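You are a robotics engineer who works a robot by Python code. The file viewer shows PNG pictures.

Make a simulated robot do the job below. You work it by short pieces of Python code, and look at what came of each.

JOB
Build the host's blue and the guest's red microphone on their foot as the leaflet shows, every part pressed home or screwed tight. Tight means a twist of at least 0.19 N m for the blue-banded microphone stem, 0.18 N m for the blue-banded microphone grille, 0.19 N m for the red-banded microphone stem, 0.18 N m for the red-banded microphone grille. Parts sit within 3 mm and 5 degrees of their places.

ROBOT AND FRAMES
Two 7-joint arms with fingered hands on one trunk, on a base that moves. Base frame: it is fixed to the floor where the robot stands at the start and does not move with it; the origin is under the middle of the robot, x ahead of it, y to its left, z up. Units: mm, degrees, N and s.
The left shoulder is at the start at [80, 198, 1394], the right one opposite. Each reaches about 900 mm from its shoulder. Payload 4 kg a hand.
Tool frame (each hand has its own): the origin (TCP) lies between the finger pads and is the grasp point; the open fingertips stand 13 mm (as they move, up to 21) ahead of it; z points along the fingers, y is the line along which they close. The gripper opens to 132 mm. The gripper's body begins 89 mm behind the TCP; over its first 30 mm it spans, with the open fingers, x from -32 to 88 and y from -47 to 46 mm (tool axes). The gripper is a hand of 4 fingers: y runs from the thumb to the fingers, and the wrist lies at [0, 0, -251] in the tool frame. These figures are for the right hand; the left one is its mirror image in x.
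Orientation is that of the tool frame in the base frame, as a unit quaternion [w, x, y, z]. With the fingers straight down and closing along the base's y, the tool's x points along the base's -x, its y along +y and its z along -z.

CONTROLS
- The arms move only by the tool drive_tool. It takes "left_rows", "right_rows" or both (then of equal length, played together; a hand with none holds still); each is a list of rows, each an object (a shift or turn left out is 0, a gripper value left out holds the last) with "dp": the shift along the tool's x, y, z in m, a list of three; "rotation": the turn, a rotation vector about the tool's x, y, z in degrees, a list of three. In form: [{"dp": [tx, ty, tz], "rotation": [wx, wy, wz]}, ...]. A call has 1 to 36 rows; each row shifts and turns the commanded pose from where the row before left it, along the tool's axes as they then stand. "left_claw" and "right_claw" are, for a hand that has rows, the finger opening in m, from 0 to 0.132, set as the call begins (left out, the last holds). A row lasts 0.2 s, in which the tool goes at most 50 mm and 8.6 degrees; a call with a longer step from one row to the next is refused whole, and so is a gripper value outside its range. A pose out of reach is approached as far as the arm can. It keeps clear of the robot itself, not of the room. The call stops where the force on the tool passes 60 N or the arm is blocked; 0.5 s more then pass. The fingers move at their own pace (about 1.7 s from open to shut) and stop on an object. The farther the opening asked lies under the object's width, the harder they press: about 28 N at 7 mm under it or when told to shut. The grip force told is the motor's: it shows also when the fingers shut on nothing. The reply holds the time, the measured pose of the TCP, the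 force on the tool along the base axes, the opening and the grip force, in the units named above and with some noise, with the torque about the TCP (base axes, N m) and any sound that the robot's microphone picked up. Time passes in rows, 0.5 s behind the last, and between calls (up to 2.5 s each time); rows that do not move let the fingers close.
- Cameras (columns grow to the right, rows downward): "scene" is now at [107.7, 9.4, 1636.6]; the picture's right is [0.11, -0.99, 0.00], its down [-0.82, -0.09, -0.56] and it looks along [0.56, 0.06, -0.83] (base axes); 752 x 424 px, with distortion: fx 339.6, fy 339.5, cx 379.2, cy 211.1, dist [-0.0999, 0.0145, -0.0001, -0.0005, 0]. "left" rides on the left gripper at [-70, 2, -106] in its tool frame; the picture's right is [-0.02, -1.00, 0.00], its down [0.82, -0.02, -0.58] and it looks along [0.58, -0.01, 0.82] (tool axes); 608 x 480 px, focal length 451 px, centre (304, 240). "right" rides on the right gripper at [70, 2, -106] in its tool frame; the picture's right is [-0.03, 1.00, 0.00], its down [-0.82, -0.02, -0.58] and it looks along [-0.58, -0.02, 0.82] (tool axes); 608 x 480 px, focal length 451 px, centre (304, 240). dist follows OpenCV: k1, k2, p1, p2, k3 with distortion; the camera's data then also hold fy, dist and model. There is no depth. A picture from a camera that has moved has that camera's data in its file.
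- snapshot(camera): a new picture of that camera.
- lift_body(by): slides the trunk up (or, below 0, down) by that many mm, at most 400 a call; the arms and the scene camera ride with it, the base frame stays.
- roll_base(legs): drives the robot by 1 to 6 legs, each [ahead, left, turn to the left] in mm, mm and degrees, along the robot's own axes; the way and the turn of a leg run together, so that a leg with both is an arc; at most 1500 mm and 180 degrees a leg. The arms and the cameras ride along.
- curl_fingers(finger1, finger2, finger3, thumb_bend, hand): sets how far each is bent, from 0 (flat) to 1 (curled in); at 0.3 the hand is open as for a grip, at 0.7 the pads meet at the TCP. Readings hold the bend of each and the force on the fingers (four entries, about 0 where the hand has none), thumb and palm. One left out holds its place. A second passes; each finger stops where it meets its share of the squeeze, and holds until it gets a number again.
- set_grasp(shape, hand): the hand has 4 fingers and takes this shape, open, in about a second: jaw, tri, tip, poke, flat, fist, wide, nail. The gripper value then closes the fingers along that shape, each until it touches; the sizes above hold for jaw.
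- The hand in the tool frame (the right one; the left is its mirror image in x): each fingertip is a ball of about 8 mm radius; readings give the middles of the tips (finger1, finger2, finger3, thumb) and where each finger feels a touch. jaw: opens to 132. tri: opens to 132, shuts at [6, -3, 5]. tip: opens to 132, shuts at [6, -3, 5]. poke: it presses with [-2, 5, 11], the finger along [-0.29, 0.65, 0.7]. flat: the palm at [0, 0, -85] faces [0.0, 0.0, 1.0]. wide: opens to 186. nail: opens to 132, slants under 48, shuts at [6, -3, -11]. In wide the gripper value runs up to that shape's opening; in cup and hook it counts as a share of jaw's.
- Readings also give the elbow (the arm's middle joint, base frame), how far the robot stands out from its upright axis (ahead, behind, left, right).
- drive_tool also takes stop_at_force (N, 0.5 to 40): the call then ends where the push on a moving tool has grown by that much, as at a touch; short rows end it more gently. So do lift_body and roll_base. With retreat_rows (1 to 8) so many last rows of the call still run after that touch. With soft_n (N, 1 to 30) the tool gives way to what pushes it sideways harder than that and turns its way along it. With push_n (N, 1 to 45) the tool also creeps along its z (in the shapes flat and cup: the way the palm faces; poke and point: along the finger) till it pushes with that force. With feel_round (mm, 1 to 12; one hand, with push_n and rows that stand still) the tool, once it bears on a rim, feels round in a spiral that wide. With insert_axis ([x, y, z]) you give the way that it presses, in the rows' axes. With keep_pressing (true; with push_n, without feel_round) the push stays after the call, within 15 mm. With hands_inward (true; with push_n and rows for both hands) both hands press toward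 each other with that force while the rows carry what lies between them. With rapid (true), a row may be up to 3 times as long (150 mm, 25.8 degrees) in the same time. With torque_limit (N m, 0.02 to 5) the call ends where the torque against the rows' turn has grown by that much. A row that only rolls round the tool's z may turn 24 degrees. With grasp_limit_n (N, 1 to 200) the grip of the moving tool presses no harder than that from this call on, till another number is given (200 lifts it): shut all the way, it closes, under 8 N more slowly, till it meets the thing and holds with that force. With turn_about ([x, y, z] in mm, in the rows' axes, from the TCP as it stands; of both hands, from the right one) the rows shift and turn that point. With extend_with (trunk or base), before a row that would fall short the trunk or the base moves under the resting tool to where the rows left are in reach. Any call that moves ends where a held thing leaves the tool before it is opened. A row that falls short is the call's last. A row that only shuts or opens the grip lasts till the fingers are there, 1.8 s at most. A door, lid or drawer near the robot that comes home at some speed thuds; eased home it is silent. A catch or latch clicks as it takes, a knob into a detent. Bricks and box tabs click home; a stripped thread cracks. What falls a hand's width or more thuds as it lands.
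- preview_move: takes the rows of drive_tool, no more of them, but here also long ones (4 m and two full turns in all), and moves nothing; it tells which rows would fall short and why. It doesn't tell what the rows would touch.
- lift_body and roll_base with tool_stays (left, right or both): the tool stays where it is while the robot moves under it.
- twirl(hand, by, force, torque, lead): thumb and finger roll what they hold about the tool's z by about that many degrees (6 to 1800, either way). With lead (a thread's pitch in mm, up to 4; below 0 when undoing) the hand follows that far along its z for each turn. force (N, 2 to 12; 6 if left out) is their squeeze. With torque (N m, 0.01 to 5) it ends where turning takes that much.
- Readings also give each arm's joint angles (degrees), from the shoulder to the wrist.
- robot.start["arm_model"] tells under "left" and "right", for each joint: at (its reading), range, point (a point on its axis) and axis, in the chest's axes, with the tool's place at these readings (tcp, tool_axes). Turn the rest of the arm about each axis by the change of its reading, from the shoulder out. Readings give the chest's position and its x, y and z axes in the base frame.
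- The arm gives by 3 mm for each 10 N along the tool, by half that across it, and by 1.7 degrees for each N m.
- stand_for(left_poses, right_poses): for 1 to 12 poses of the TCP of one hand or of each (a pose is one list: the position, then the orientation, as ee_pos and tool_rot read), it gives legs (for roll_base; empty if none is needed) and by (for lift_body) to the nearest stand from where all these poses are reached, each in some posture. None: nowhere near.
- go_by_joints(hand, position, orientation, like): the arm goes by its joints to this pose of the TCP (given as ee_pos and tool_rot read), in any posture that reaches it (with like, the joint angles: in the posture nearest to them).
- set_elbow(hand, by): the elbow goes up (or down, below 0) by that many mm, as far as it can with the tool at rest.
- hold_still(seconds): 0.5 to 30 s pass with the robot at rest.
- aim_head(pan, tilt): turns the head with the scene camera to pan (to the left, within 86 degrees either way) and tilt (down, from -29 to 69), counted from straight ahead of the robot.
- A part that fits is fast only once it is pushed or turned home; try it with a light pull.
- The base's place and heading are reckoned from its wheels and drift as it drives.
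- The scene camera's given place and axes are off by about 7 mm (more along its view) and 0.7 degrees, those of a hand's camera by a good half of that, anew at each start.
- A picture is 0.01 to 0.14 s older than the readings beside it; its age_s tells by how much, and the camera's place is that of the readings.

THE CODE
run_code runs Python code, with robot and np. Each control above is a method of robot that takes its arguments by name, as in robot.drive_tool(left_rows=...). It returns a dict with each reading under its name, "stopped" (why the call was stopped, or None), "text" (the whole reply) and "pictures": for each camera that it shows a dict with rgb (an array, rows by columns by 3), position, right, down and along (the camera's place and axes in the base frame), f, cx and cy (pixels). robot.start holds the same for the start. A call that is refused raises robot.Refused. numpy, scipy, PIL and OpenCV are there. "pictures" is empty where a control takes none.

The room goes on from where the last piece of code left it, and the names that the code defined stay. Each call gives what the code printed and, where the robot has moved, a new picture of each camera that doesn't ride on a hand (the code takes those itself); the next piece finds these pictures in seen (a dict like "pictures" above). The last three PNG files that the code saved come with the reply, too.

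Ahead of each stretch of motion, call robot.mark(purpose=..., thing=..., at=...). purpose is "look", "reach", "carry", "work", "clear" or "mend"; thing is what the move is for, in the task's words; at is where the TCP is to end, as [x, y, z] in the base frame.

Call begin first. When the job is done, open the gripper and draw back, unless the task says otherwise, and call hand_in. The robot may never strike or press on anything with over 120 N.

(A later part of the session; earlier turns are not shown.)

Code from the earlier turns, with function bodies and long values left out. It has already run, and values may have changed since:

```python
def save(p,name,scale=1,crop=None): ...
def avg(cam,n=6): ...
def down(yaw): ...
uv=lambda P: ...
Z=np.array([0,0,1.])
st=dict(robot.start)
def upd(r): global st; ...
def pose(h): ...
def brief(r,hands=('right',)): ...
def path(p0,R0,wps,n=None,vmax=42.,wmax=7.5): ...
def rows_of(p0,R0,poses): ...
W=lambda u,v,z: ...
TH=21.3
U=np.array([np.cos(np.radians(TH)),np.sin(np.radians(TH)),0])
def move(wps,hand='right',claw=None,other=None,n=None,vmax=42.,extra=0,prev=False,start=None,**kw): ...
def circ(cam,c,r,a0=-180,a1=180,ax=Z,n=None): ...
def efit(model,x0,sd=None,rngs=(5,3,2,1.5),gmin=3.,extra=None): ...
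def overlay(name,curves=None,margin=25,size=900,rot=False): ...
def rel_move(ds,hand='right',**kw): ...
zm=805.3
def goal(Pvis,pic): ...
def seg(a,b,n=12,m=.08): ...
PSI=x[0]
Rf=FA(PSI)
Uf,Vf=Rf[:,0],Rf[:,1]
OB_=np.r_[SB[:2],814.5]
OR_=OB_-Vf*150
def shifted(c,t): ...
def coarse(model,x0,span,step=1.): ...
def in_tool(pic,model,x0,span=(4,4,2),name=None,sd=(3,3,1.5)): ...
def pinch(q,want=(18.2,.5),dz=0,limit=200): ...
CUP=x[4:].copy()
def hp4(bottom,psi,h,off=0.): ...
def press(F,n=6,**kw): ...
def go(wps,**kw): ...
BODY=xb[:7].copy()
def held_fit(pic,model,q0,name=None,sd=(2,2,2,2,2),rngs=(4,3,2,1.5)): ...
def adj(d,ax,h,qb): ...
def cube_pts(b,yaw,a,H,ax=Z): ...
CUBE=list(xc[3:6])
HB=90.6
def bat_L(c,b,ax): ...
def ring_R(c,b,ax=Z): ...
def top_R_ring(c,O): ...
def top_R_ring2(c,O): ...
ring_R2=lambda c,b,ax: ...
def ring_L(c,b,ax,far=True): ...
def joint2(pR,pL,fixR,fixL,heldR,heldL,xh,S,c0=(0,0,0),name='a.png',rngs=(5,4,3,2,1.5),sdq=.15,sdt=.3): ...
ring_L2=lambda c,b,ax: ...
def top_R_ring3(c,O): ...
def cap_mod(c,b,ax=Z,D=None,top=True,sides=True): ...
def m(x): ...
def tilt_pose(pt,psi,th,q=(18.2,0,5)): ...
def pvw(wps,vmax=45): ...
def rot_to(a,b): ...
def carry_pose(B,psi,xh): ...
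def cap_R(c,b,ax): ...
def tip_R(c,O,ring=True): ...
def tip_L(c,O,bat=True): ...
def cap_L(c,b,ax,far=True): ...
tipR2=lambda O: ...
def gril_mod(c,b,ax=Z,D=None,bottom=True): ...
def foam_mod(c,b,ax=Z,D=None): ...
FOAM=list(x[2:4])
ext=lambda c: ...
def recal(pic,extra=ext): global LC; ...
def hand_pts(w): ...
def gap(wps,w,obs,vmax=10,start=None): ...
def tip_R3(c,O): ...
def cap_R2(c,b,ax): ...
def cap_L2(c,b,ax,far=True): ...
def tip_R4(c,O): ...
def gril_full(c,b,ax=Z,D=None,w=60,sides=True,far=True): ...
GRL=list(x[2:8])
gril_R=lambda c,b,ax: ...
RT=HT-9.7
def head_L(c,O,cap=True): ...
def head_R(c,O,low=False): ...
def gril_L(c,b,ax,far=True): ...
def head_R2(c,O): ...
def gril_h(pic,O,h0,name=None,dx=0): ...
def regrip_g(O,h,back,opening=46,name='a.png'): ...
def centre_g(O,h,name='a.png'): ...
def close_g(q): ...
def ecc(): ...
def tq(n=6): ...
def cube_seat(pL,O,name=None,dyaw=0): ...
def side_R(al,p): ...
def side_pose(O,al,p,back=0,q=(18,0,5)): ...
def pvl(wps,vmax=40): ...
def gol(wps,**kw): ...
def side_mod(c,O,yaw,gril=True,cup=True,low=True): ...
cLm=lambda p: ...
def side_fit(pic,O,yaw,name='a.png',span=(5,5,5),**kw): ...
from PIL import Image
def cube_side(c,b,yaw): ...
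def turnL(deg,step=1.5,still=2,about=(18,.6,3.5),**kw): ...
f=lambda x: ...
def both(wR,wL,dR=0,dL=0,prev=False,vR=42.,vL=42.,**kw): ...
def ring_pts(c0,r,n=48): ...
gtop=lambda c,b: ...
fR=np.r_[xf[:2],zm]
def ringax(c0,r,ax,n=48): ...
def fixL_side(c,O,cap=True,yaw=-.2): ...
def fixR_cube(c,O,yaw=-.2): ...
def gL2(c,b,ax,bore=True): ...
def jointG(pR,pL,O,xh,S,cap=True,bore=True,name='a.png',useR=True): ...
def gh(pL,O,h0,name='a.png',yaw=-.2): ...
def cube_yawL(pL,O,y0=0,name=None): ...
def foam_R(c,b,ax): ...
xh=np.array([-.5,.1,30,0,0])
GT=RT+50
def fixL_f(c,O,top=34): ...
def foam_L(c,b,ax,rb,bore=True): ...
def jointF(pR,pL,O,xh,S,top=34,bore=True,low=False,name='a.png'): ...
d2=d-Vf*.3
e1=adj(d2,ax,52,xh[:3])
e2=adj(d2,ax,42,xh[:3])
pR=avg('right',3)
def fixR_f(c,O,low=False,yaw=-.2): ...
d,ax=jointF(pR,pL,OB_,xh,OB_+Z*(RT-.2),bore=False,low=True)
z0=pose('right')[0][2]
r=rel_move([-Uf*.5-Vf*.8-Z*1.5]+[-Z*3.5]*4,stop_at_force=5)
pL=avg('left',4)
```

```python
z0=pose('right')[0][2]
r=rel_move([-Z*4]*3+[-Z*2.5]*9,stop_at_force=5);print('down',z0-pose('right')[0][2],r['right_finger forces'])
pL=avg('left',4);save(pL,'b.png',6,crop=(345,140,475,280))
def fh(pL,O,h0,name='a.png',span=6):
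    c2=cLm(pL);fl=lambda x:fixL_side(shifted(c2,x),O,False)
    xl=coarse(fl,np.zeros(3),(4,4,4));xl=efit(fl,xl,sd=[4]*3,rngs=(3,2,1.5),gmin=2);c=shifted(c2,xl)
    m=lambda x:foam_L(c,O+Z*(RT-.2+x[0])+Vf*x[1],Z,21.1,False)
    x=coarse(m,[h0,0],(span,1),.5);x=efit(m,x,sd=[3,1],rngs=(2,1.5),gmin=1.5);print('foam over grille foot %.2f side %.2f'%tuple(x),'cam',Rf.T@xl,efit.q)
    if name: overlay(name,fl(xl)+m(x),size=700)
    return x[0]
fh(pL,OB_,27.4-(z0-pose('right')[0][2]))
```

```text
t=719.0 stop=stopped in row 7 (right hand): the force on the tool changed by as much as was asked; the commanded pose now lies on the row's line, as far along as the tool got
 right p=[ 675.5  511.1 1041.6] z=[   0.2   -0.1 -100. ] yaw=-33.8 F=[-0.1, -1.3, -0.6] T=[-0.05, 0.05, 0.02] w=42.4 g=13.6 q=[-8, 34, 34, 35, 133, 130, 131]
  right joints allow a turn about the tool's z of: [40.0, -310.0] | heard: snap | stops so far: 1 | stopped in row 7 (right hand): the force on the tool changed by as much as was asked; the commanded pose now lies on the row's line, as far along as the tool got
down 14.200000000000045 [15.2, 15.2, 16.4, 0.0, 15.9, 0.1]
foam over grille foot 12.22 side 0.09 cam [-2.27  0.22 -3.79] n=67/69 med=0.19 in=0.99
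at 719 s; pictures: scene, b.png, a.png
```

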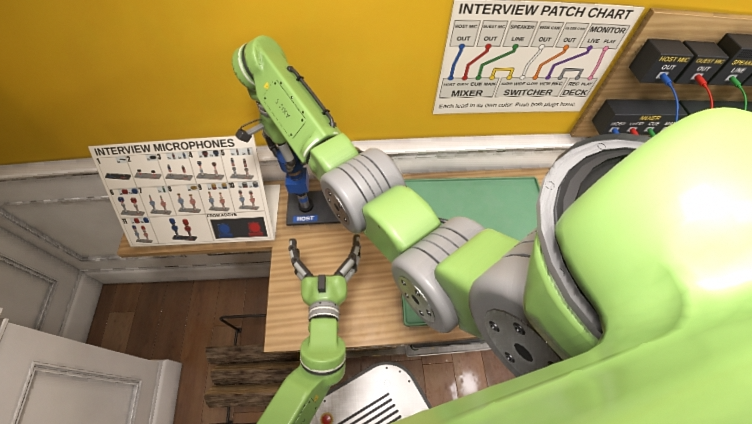

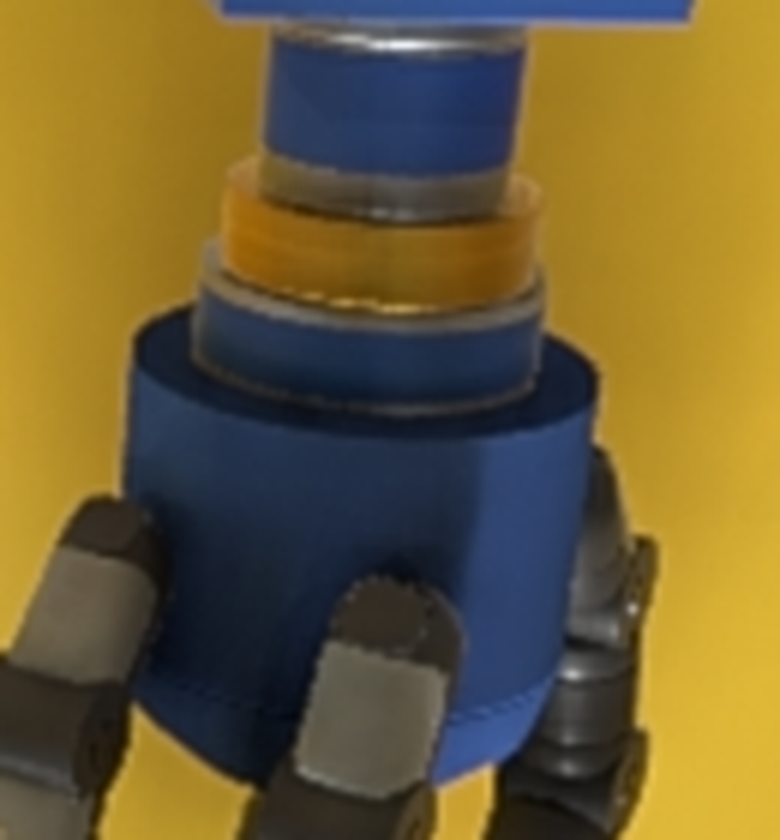

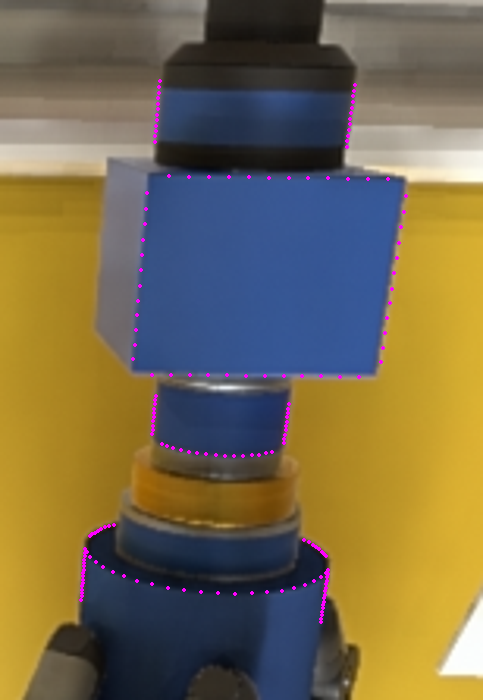

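```python
r=press(8,5,soft_n=2)
pL=avg('left',4);fh(pL,OB_,12,span=3)
```

```text
t=720.1 stop=None
 right p=[ 675.9  511.2 1041.1] z=[   0.3    0.3 -100. ] yaw=-33.7 F=[-1.2, -1.4, 6.7] T=[-0.1, 0.07, 0.01] w=42.5 g=13.8 q=[-7, 34, 34, 35, 133, 129, 131]
  right joints allow a turn about the tool's z of: [40.0, -310.0] | stops so far: 1
  mean [-0.89, -1.72, 6.26]
foam over grille foot 12.20 side 0.11 cam [-1.63  0.36 -3.4 ] n=67/69 med=0.10 in=0.99
at 720 s; pictures: scene, a.png
```

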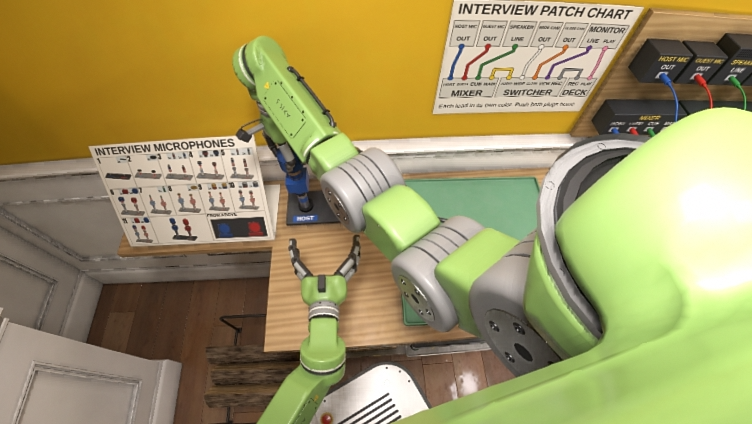

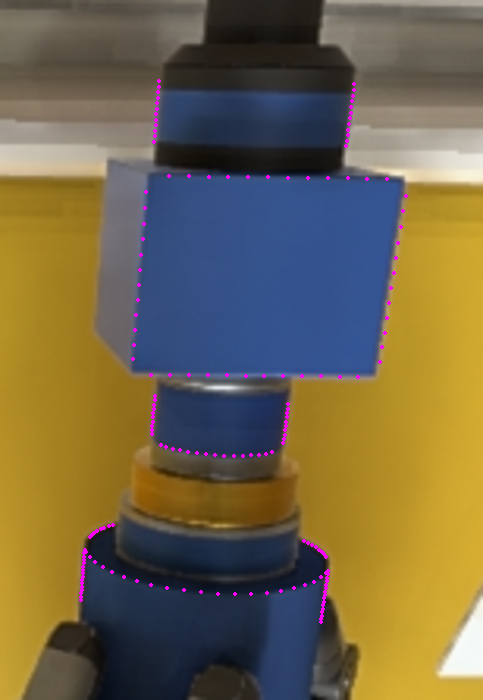

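```python
p,Rm=pose('right');print(st['trunk travel left (down, up)'])
for psi in(-55,-30):
  for du in (0,-15,-30,-45):
    f_=fR+U*du
    pre=hp4(f_+Z*52,psi,31)
    wR=[(p+Z*55,Rm),(W(780,150,1100),down(TH-55)),(W(720,-40,1020),down(TH+psi)),(W(630+du,-112,925),down(TH+psi)),pre,hp4(f_,psi,31)]
    print(psi,du,pvw(wR,35)[:150])
```

```text
[-837.0, 3.0]
-55 0 every row is in reach
-55 -15 every row is in reach
-55 -30 every row is in reach
-55 -45 every row is in reach
-30 0 every row is in reach
-30 -15 every row is in reach
-30 -30 right hand would fall short: row 17 (row 17: the arm would meet the robot's body; short by 20.0 mm and 0.0 degrees; another posture of the arm reaches
-30 -45 right hand would fall short: row 17 (row 17: the arm would meet the robot's body; short by 39.0 mm and 0.0 degrees; another posture of the arm reaches
at 720 s; pictures: scene
```

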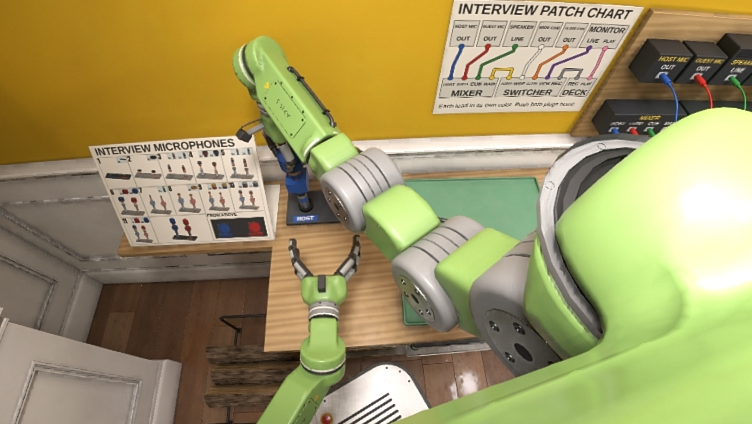

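```python
def warp(p0,R0_,wps,vfun):
    fine=[(p0,R0_)]+path(p0,R0_,wps,vmax=2.,wmax=.4);P=np.array([a for a,b in fine]);s=np.r_[0,np.cumsum(np.linalg.norm(np.diff(P,axis=0),axis=1))];L=s[-1]
    out=[];x=0
    while x<L-.5:
        x=min(L,x+vfun(x,L-x));out.append(fine[int(np.argmin(np.abs(s-x)))])
    out[-1]=fine[-1];return out
pre=hp4(fR+Z*52,-55,31)
wR=[(p+Z*56,Rm),(W(780,150,1102),down(TH-55)),(W(720,-40,1015),down(TH-55)),(W(630,-112,915),down(TH-55)),pre]
ps=[(p+Z*.8,Rm),(p+Z*1.6,Rm),(p+Z*1.8,Rm)]+warp(p+Z*1.8,Rm,wR,lambda a,b:min(42,16+a*.5,9+b*.16))
OB4={'foamR':(fR,28.6,58),'micR':(OR_,37,150),'grR':(OR_,21.1,233),'fB':(OB_,28.6,255),'left':(W(600,158,900),110,105)}
print(len(ps),gap(wR,68,OB4),[uv(a).round().tolist() for a,b in ps[-9:]])
rows=rows_of(p,Rm,ps+[ps[-1]]);t=robot.preview_move(right_rows=rows)['text'].split('\n')[0];print(t);assert t.startswith('every')
robot.mark(purpose='reach',thing='red foam windscreen',at=pre[0].round(1).tolist())
r=upd(robot.drive_tool(right_rows=rows,right_claw=.068));brief(r)
pR=avg('right',3);pL=avg('left',4);fh(pL,OB_,12,name='b.png',span=3)
q,xf=in_tool(pR,lambda c,b:foam_mod(c,b),fR,span=(6,6,2),name='a.png');print(uv(xf));save(pR,'c.png',1.2)
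```

```text
22 {'foamR': np.float64(16.1), 'micR': np.float64(69.5), 'grR': np.float64(12.9), 'fB': np.float64(6.8), 'left': np.float64(67.2)} [[699.0, -70.0, 985.0], [679.0, -87.0, 960.0], [659.0, -98.0, 940.0], [641.0, -107.0, 924.0], [626.0, -114.0, 912.0], [611.0, -117.0, 903.0], [596.0, -119.0, 896.0], [584.0, -121.0, 892.0], [576.0, -121.0, 888.0]]
every row is in reach
t=726.4 stop=stopped in row 23 (right hand): the arm was blocked (arm near the robot's body); the commanded pose is now the measured one
 right p=[588.5  98.8 888.2] z=[  -0.6   -0.5 -100. ] yaw=-33.6 F=[-0.1, -1.1, -0.2] T=[0.01, 0.02, 0.02] w=67.6 g=0.1 q=[36, -42, 50, 89, 139, 120, 93]
  right joints allow a turn about the tool's z of: [80.0, 0.0] | stops so far: 2 | stopped in row 23 (right hand): the arm was blocked (arm near the robot's body); the commanded pose is now the measured one
foam over grille foot 12.17 side -0.08 cam [-1.32  0.51 -3.41] n=67/69 med=0.09 in=1.00
seen at [579.62  97.43 807.44] in tool [ 6.23 -6.58 81.17] n=56/56 med=0.13 in=0.91
[ 575.41 -119.77  807.44]
at 726 s; pictures: scene, b.png, a.png, c.png
```

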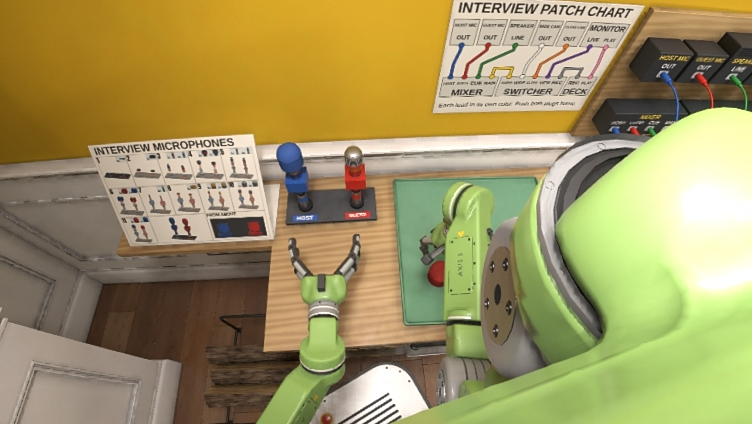

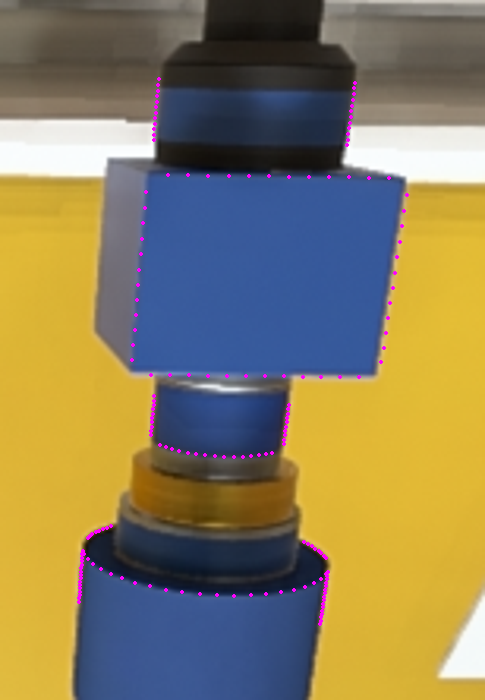

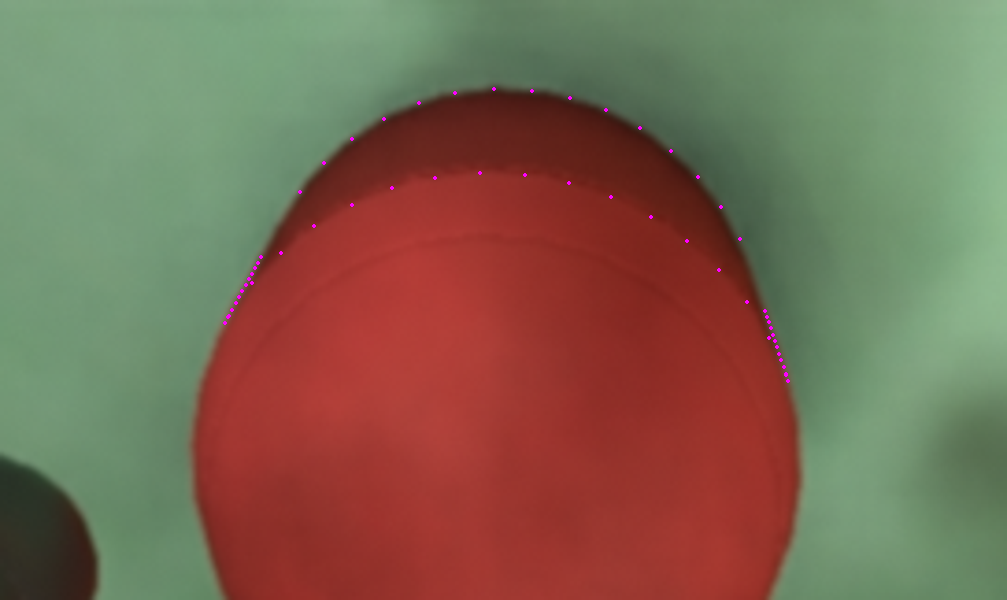

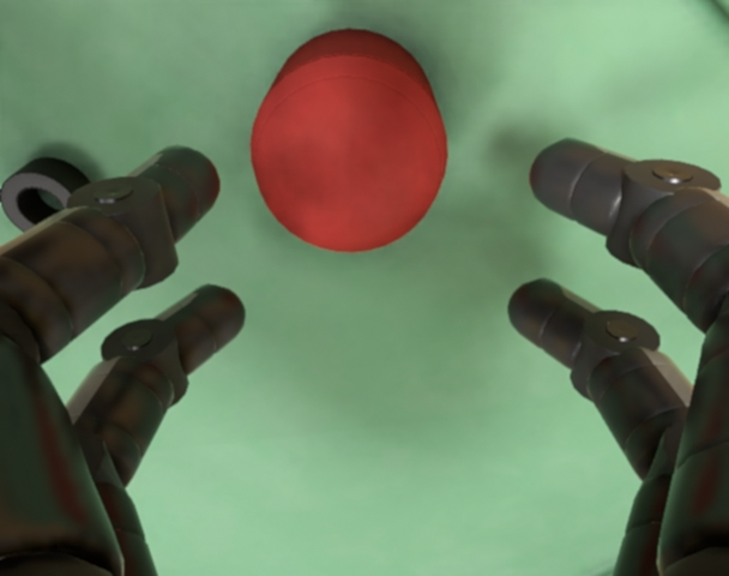

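```python
fR=np.r_[xf[:2],zm];p,Rm=pose('right')
tp_,Rg=hp4(np.r_[xf[:2],zm+.5],-55,31,off=-.4);tgt=(goal(tp_,pR),Rg);dd=tgt[0]-p;print(uv(p),uv(tgt[0]))
hz=np.r_[dd[:2],0]
ws=[(p+hz*.3-Z*16,Rg),(p+hz*.85-Z*34,Rg),tgt]
print(gap(ws,68,{'foamR':(fR,28.6,45),'holder':(W(497.4,-205.3,zm),14,14)}))
for du in(0,-15,-30): print(pvw([(a+U*du*(i+1)/3,b) for i,(a,b) in enumerate(ws)],9)[:120])
robot.mark(purpose='reach',thing='red foam windscreen',at=tgt[0].round(1).tolist())
r=go(ws,vmax=9,extra=1)
pR=avg('right',3);q,xf2=in_tool(pR,lambda c,b:foam_mod(c,b),fR,span=(4,4,3),name='a.png');print(uv(xf2))
```

```text
[ 584.19 -121.72  888.2 ] [ 574.32 -120.14  836.46]
{'foamR': np.float64(6.5), 'holder': np.float64(41.4)}
every row is in reach
every row is in reach
every row is in reach
t=728.1 stop=None
 right p=[580.   96.8 837.9] z=[  -0.1   -0.4 -100. ] yaw=-33.7 F=[0.2, -0.3, -0.2] T=[-0.02, 0.0, -0.01] w=67.6 g=0.1 q=[36, -38, 42, 86, 145, 109, 99]
  right joints allow a turn about the tool's z of: [70.0, -50.0] | stops so far: 2
seen at [580.22  97.04 805.43] in tool [ 0.35 -0.65 30.83] n=56/56 med=0.14 in=0.98
[ 575.83 -120.36  805.43]
at 728 s; pictures: scene, a.png
```

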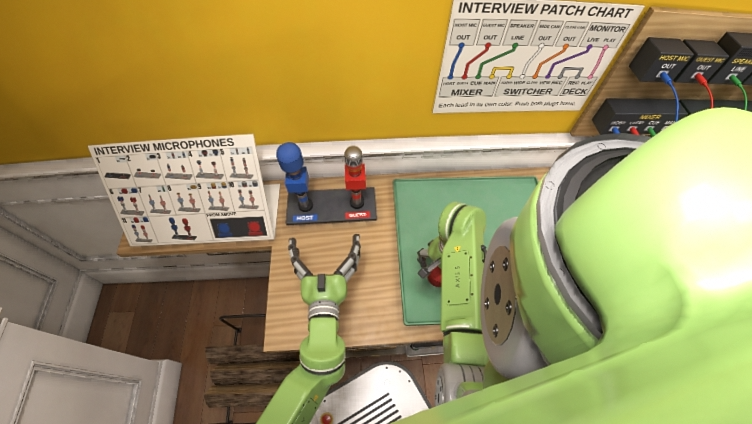

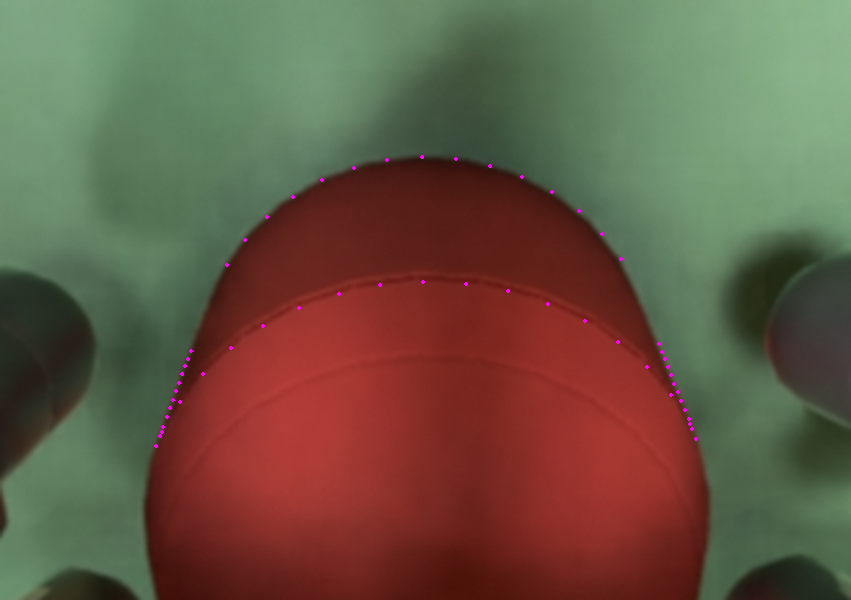

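```python
r=pinch(q,want=(-.4,.2),limit=14);print(r.get('right_touch'))
assert min(r['right_finger forces'][i] for i in(0,1,2,4))>3
pR=avg('right',3);xf_=held_fit(pR,foam_R,[-.4,.2,30.8],sd=(2,2,1,1,1))
xh=np.array([-.5,.1,np.clip(xf_[2],29.5,31.5),0,0])
ws=[carry_pose(W(586,-120,zm+14),-55,xh),carry_pose(W(650,-105,zm+70),-55,xh),carry_pose(W(733,-22,1005),-55,xh),carry_pose(W(773,28,1062),-55,xh),carry_pose(OR_-Uf*8-Vf*10+Z*(GT+18),-55,xh),carry_pose(OR_+Z*(GT+6),-55,xh)]
print(gap(ws,45,{k:OB4[k] for k in('micR','grR','fB','left')}))
p,Rm=pose('right');ps=warp(p,Rm,ws,lambda a,b:min(40,10+a*.35,9+b*.4))
print([uv(a+b@xh[:3]).round().tolist() for a,b in ps])
rows=rows_of(p,Rm,ps+[ps[-1]]);t=robot.preview_move(right_rows=rows)['text'].split('\n')[0];print(t);assert t.startswith('every')
robot.mark(purpose='carry',thing='red foam windscreen',at=ws[-1][0].round(1).tolist())
r=upd(robot.drive_tool(right_rows=rows));brief(r);print(r['right_finger forces'])
pR=avg('right',3);pL=avg('left',6);save(pL,'b.png',5,crop=(135,130,285,330))
d,ax=jointF(pR,pL,OR_,xh,OR_+Z*(RT-.2))
```

```text
t=730.4 stop=None
 right p=[578.8  97.1 837.5] z=[   0.1   -0.2 -100. ] yaw=-33.6 F=[1.1, 0.0, 1.1] T=[-0.02, 0.01, 0.0] w=42.4 g=14.4 q=[36, -39, 42, 86, 145, 108, 99]
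  right joints allow a turn about the tool's z of: [70.0, -40.0] | stops so far: 2
  ff [10.5, 11.8, 10.5, 0.0, 11.4, 0.1] [[17.9, 27.8, 4.0], [-17.9, 28.8, 5.0], [-17.6, -27.6, 5.7], [18.2, -27.5, 5.4]]
[[14.6, 24.1, 3.7], [-17.0, 23.6, 5.0], [-14.7, -24.5, 5.2], [17.5, -22.7, 5.0]]
held: bottom in tool [-1.11  0.24 31.95] lean of top to tool x,y [-0.13  0.2 ] n=39/40 med=0.14 in=0.92
{'micR': np.float64(80.3), 'grR': np.float64(26.8), 'fB': np.float64(76.4), 'left': np.float64(65.1)}
[[582.0, -120.0, 814.0], [590.0, -120.0, 823.0], [603.0, -118.0, 835.0], [623.0, -115.0, 850.0], [647.0, -107.0, 872.0], [669.0, -91.0, 902.0], [689.0, -73.0, 932.0], [706.0, -54.0, 961.0], [724.0, -33.0, 991.0], [741.0, -12.0, 1019.0], [758.0, 9.0, 1050.0], [781.0, 38.0, 1064.0], [801.0, 64.0, 1066.0], [811.0, 77.0, 1060.0], [814.0, 80.0, 1054.0]]
every row is in reach
t=734.8 stop=None
 right p=[ 727.9  369.5 1085.7] z=[  -0.4    0.7 -100. ] yaw=-33.6 F=[-0.9, -0.4, 0.3] T=[-0.01, 0.01, 0.01] w=42.3 g=13.7 q=[7, 11, 65, 35, 122, 146, 104]
  right joints allow a turn about the tool's z of: [80.0, -290.0] | stops so far: 2
[11.1, 12.5, 11.7, 0.0, 11.9, 0.1]
camL [ 0.41 -0.46 -2.39] n=156/156 med=0.42 in=0.67
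left: dv,dz,bore [ 1.02 -1.67 20.95] n=98/100 med=0.19 in=0.98 | right: du,dv [-0.09  3.14] n=63/76 med=0.26 in=0.87
held rel. (u,v,z): [ 0.91 -0.23 54.75] tool tilt [ 0.06 -0.46]
at 735 s; pictures: scene, b.png, a.png
```

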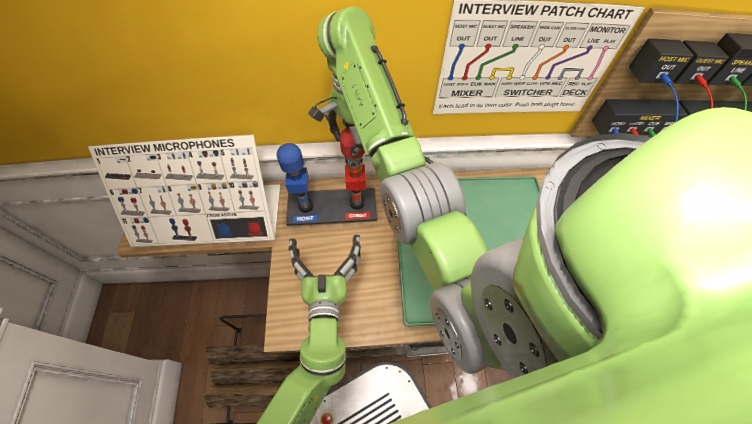

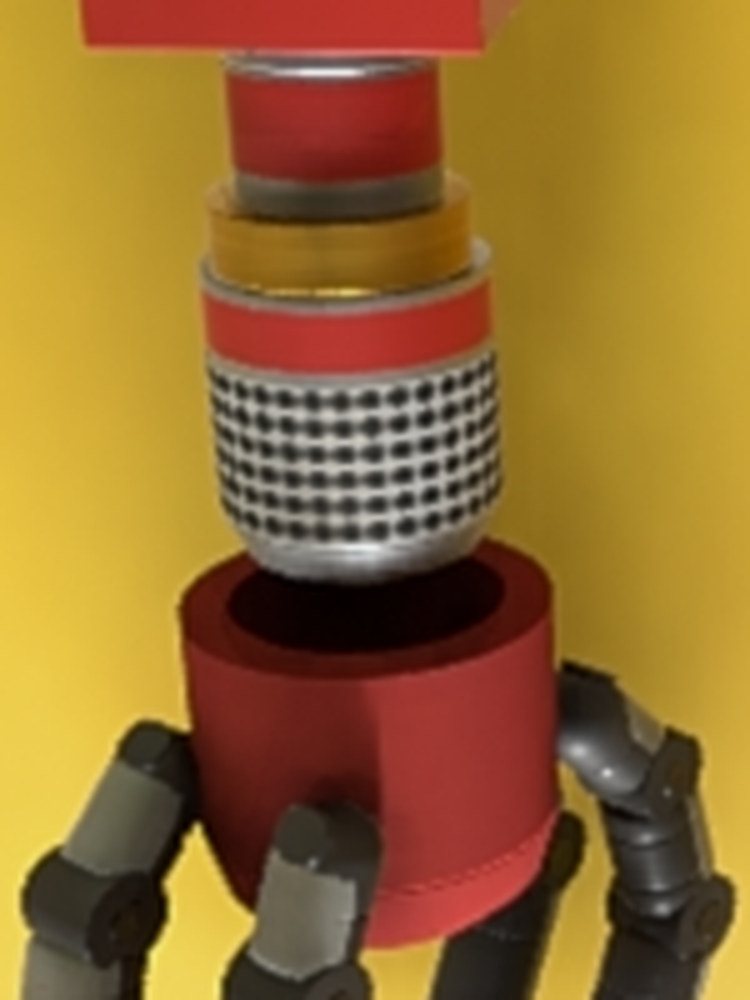

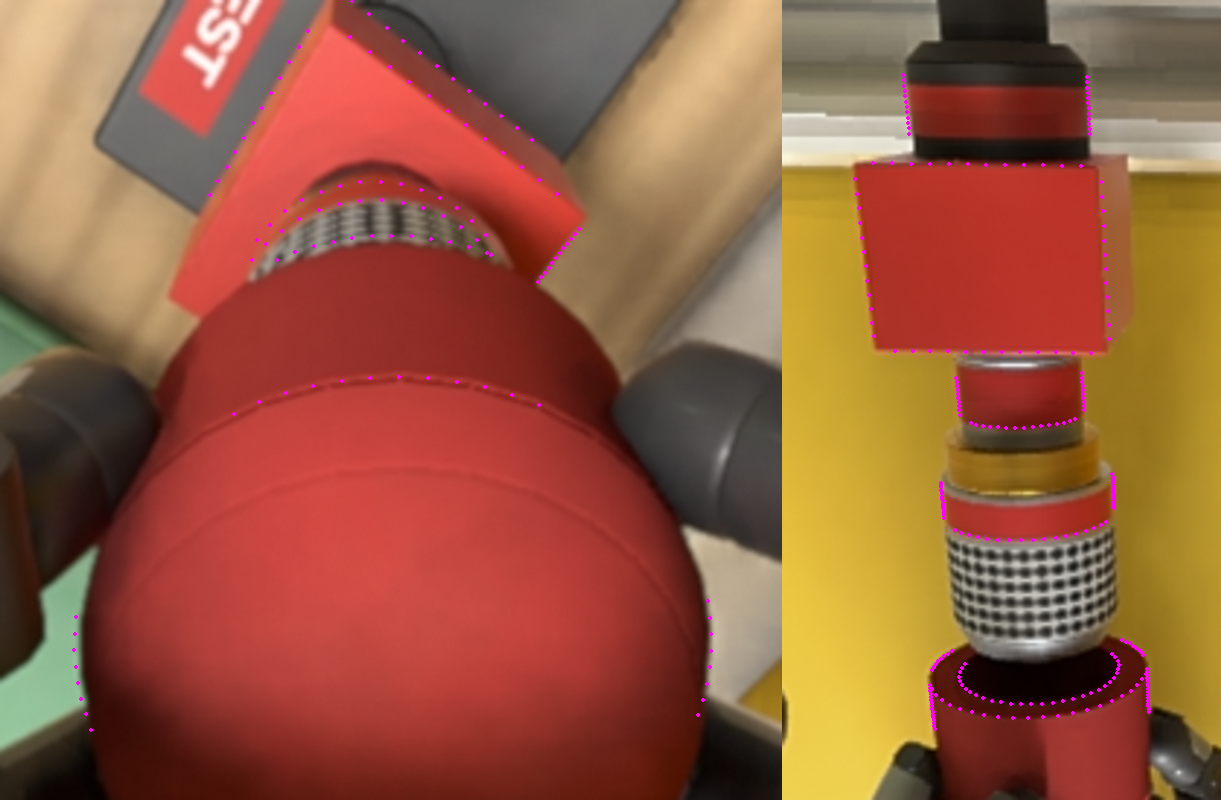

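```python
d2=Rf@np.array([.7,-.4,54.75])
e1=adj(d2,ax,48,xh[:3]);p,Rm=pose('right')
ps=path(p,Rm,[e1],n=2);hs=list(np.arange(44,19,-4.))+list(np.arange(17.5,7,-2.5))
ps+=[(e1[0]-Z*(48-h),e1[1]) for h in hs]
robot.mark(purpose='work',thing='red foam windscreen (push it on)',at=(e1[0]-Z*36).round(1).tolist())
r=upd(robot.drive_tool(right_rows=rows_of(p,Rm,ps),stop_at_force=5));brief(r);dn=p[2]-pose('right')[0][2];print('down',dn,r['right_finger forces'])
pL=avg('left',4);save(pL,'b.png',6,crop=(145,140,275,280));fh(pL,OR_,54.75-dn,span=4)
```

```text
t=738.4 stop=stopped in row 14 (right hand): the force on the tool changed by as much as was asked; the commanded pose now lies on the row's line, as far along as the tool got
 right p=[ 728.4  370.1 1043.4] z=[   0.4    0.1 -100. ] yaw=-33.7 F=[-0.8, -0.2, -0.2] T=[-0.01, 0.02, -0.03] w=42.5 g=13.9 q=[7, 10, 57, 41, 127, 139, 110]
  right joints allow a turn about the tool's z of: [80.0, -290.0] | heard: snap | stops so far: 2 | stopped in row 14 (right hand): the force on the tool changed by as much as was asked; the commanded pose now lies on the row's line, as far along as the tool got
down 42.299999999999955 [11.4, 13.4, 12.1, 0.1, 13.5, 0.0]
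foam over grille foot 12.14 side -0.11 cam [ 0.86 -0.47 -2.36] n=68/69 med=0.16 in=0.99
at 738 s; pictures: scene, b.png, a.png
```

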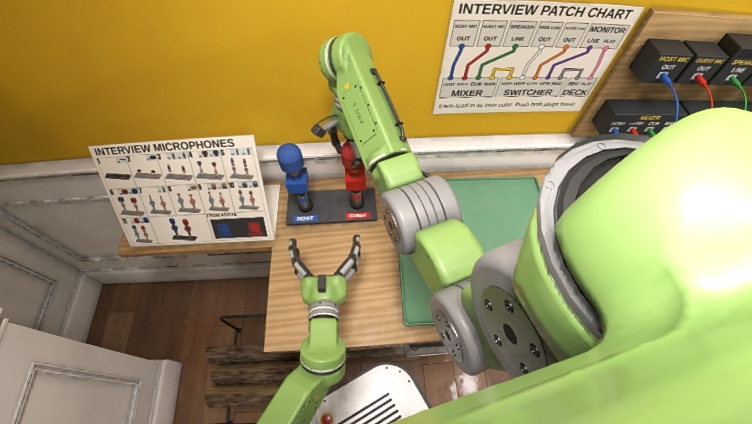

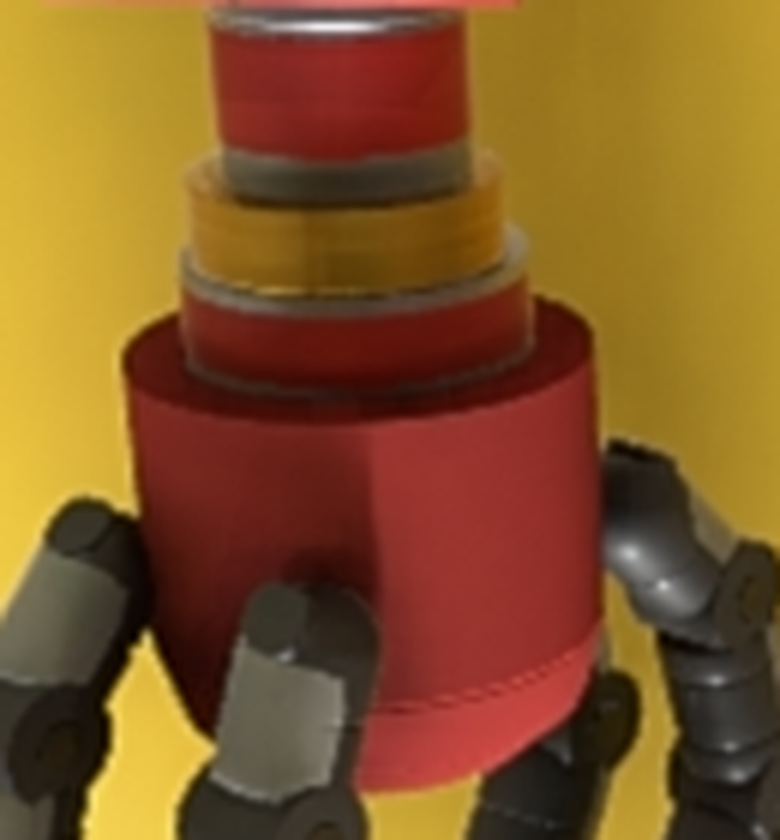

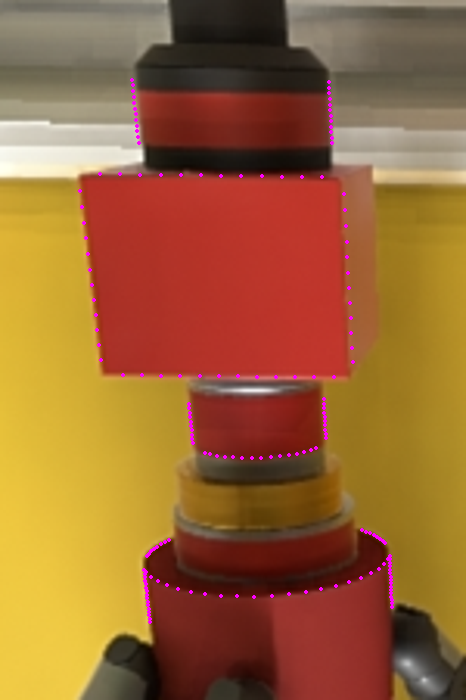

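```python
r=press(8,5,soft_n=2)
pL=avg('left',4);fh(pL,OR_,12,span=3,name=None)
p,Rm=pose('right')
wR=[(p+Z*56,Rm),(W(785,0,1112),down(TH-55)),(W(735,-190,1095),down(TH-55))]
ps=[(p+Z*.8,Rm),(p+Z*1.6,Rm),(p+Z*1.8,Rm)]+warp(p+Z*1.8,Rm,wR,lambda a,b:min(40,16+a*.4,10+b*.4))
print(gap(wR,72,{'fR':(OR_,28.6,255),'fB':(OB_,28.6,255)}))
rows=rows_of(p,Rm,ps);t=robot.preview_move(right_rows=rows)['text'].split('\n')[0];print(t);assert t.startswith('every')
robot.mark(purpose='clear',thing='red foam windscreen',at=wR[-1][0].round(1).tolist())
r=upd(robot.drive_tool(right_rows=rows,right_claw=.10));brief(r,('left','right'))
pL=avg('left',8);sc=avg('scene',8);pR=avg('right',4)
im=Image.fromarray(pL['rgb']).crop((120,0,490,300)).rotate(180).resize((1295,1050),Image.LANCZOS);im.save('a.png')
save(sc,'b.png',5,crop=(230,120,430,250));save(pR,'c.png',1.4)
```

```text
t=739.8 stop=None
 right p=[ 727.3  370.7 1042.8] z=[   0.4   -0.1 -100. ] yaw=-33.6 F=[-2.6, -2.4, 7.3] T=[-0.13, 0.08, 0.06] w=42.6 g=13.9 q=[7, 11, 57, 41, 127, 138, 110]
  right joints allow a turn about the tool's z of: [80.0, -290.0] | stops so far: 2
  mean [-1.33, -0.49, 7.37]
foam over grille foot 11.95 side 0.10 cam [ 0.09 -0.32 -2.61] n=68/69 med=0.11 in=0.99
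{'fR': np.float64(7.8), 'fB': np.float64(66.7)}
every row is in reach
t=744.8 stop=None
 left p=[516.7 368.9 957.9] z=[ 91.4  34.8 -20.7] yaw=-159.4 F=[0.2, 0.1, -0.7] T=[0.0, 0.0, 0.02] w=123.9 g=0.0 q=[-57, -12, -8, 102, -72, -36, 7]
 right p=[ 753.3   88.6 1090.2] z=[   0.    0. -100.] yaw=-33.6 F=[0.2, -0.6, 0.6] T=[-0.04, -0.01, 0.02] w=98.3 g=0.0 q=[41, -16, 89, 42, 116, 153, 65]
  right joints allow a turn about the tool's z of: [110.0, -240.0] | stops so far: 2
at 745 s; pictures: scene, a.png, b.png, c.png
```

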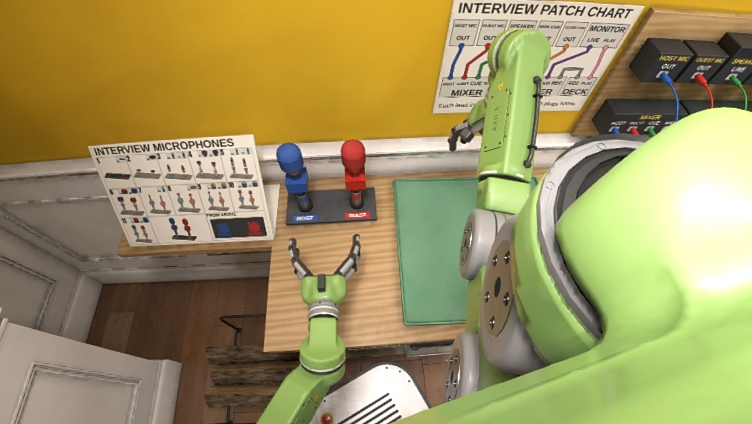

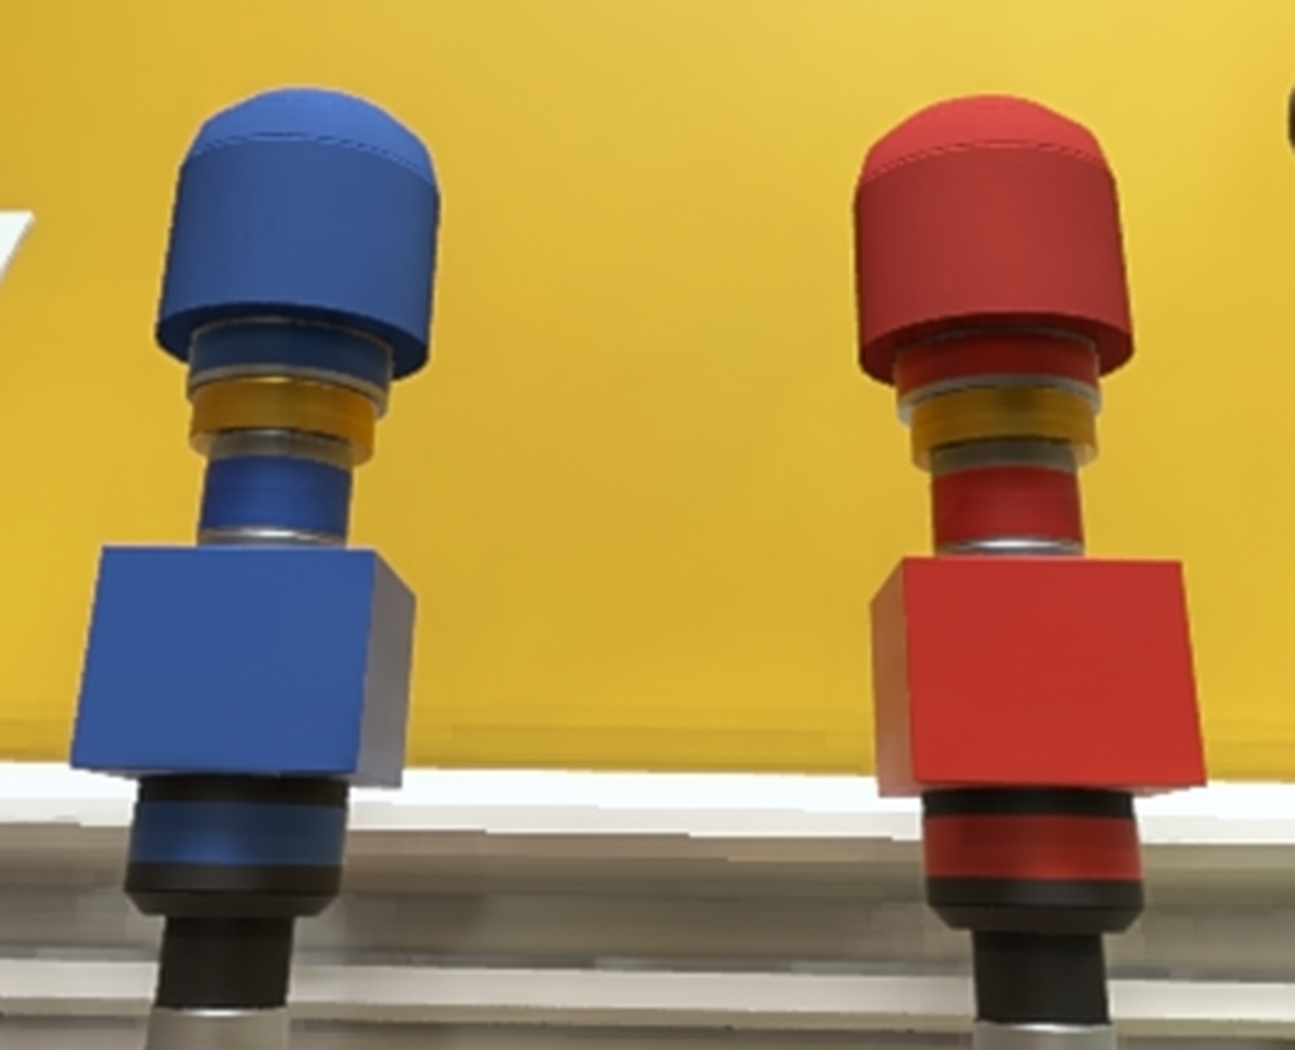

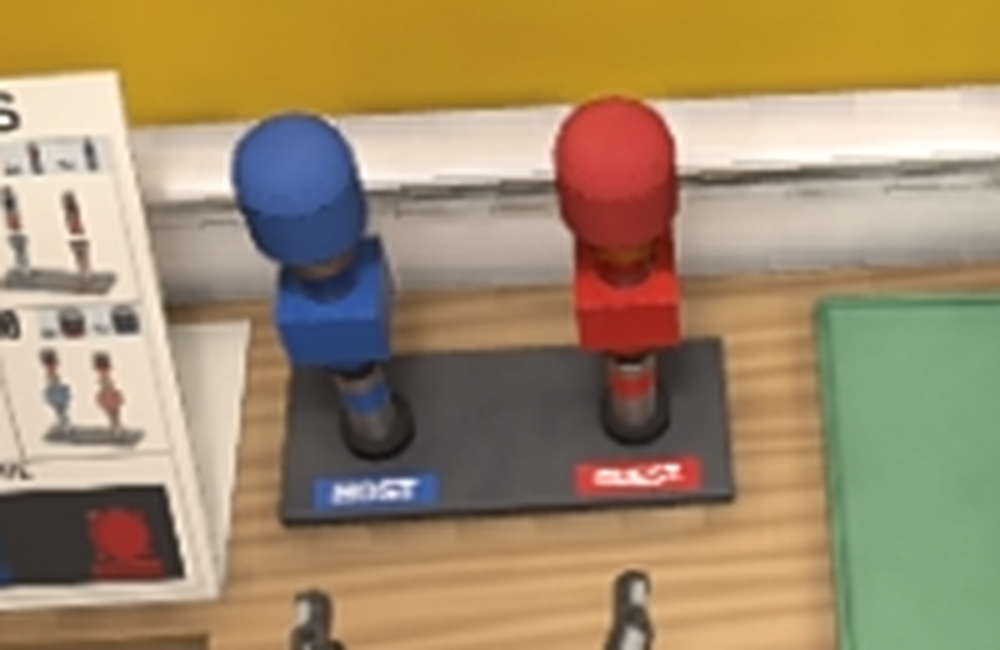

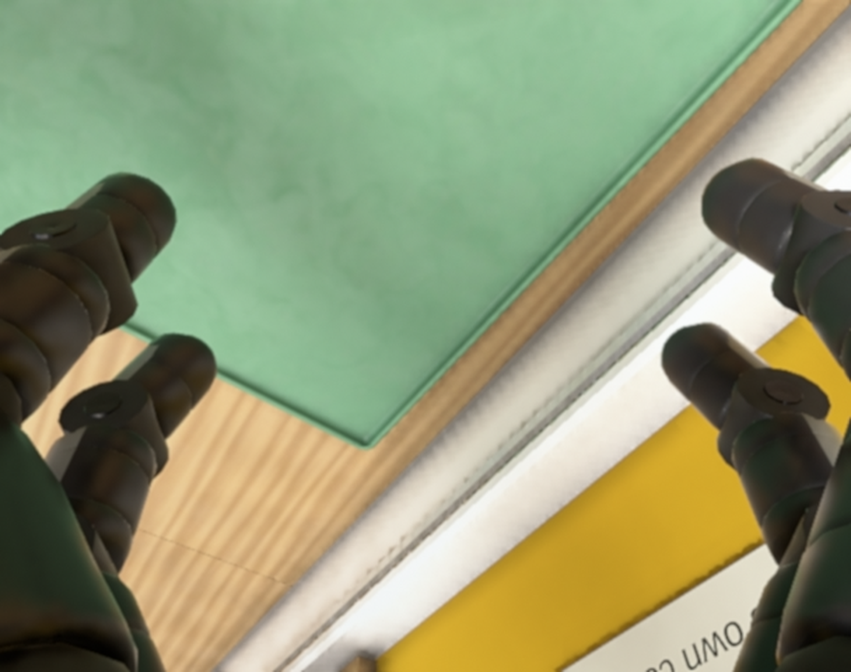

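```python
c2=cLm(pL);curves=[]
for nm,O in(('blue',OB_),('red',OR_)):
    fl=lambda x:fixL_side(shifted(c2,x),O,False)
    xl=coarse(fl,np.zeros(3),(4,4,4));xl=efit(fl,xl,sd=[4]*3,rngs=(3,2,1.5),gmin=2);c=shifted(c2,xl)
    # common camera shift so that heights compare directly
    out=[]
    for lab,h,rad in (('cup band lo',69.8+22,CUP[0]),('cup band hi',69.8+34,CUP[0]),('body band lo',HB+BODY[5],BODY[0]),('body band hi',HB+BODY[6],BODY[0]),('ring foot',173.2,19.1),('foam foot',RT-.2+12.1,FOAM[0])):
        m=lambda x:[(c,circ(c,O+Z*(h+x[0]),rad,-45,45))]
        x=coarse(m,[0.],(2,),.25);x=efit(m,x,sd=[2],rngs=(1.5,1),gmin=1.5);out.append('%s %.1f'%(lab,h+x[0]));curves+=[(c2|{'position':c['position']},m(x)[0][1])]
    a,H,r_=CUBE;sj=-1 if nm=='blue' else 1
    def mc(x):
        P=cube_pts(O+Z*108.75+Rf@x[:3],PSI+x[3],a,H)
        return [(c,seg(P(-1,-1,0),P(-1,1,0))),(c,seg(P(-1,-1,1),P(-1,1,1)))]+[(c,seg(P(-1,j,0),P(-1,j,1))) for j in(1,-1)]+[(c,seg(P(1,sj,0),P(1,sj,1))),(c,seg(P(-1,sj,1),P(1,sj,1)))]
    x=efit(mc,np.zeros(4),sd=[1,1,1,5],rngs=(3,2,1.5),gmin=1.5);curves+=mc(x)
    print(nm,out,'cube off',x[:3],'yaw %.1f'%x[3],efit.q)
overlay('a.png',curves,size=900)
```

```text
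blue ['cup band lo 92.9', 'cup band hi 103.1', 'body band lo 153.3', 'body band hi 168.0', 'ring foot 171.8', 'foam foot 192.6'] cube off [ 0.94 -0.04 -0.43] yaw -0.1 n=71/72 med=0.13 in=0.86
red ['cup band lo 93.6', 'cup band hi 103.8', 'body band lo 153.6', 'body band hi 168.0', 'ring foot 171.8', 'foam foot 192.9'] cube off [ 2.09 -0.78  0.13] yaw -0.2 n=71/72 med=0.19 in=0.90
at 745 s; pictures: a.png
```

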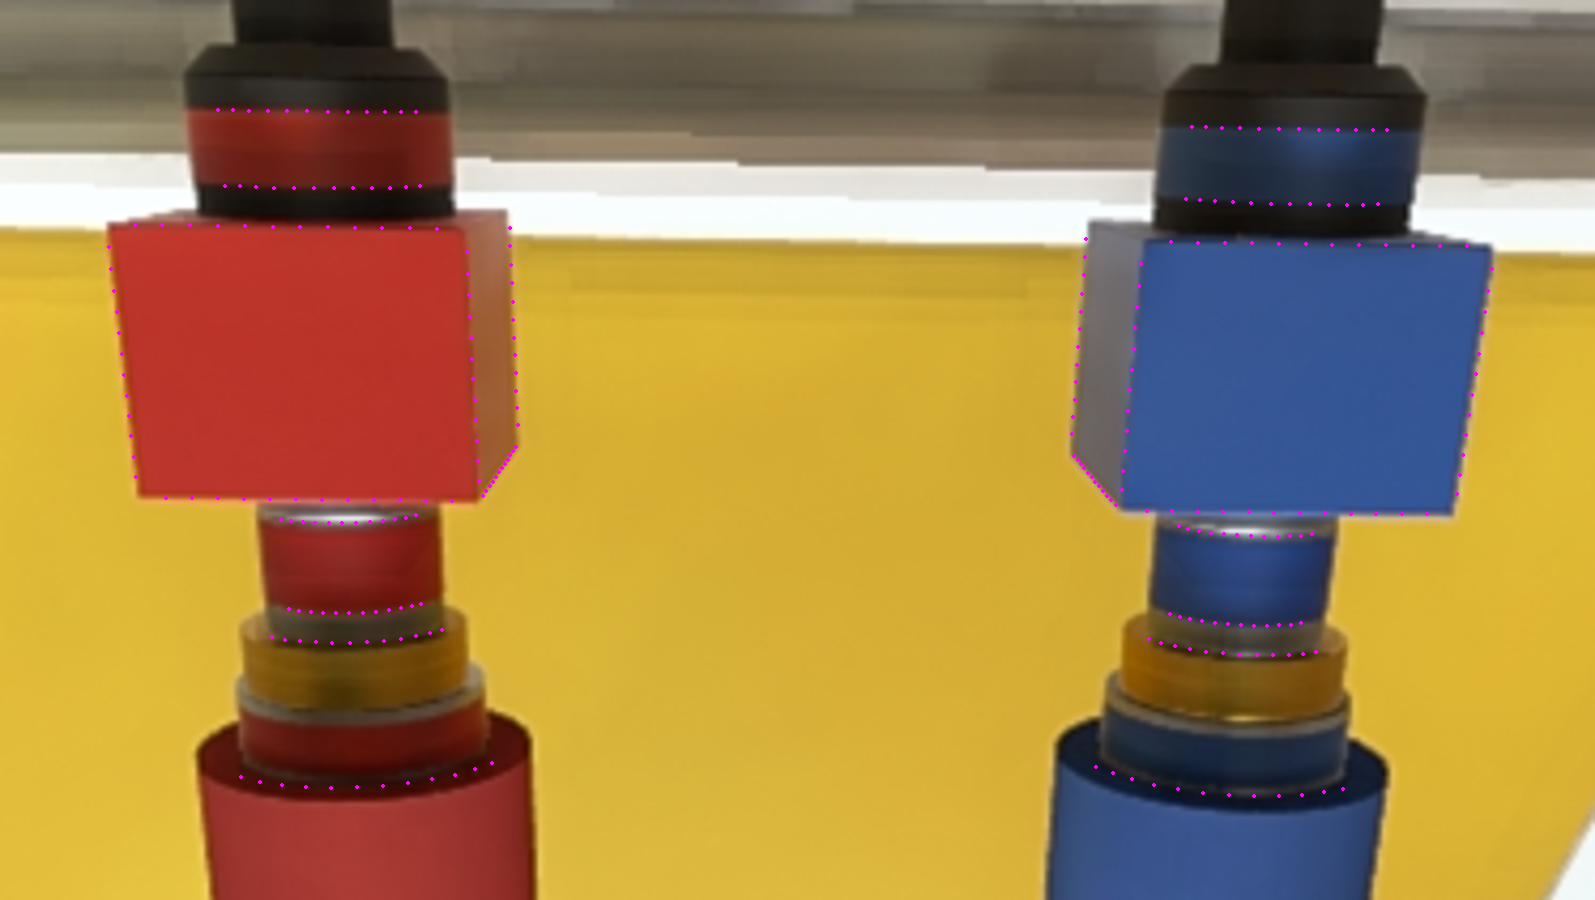

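Request:
hand_in()

```text
Handed in.
```

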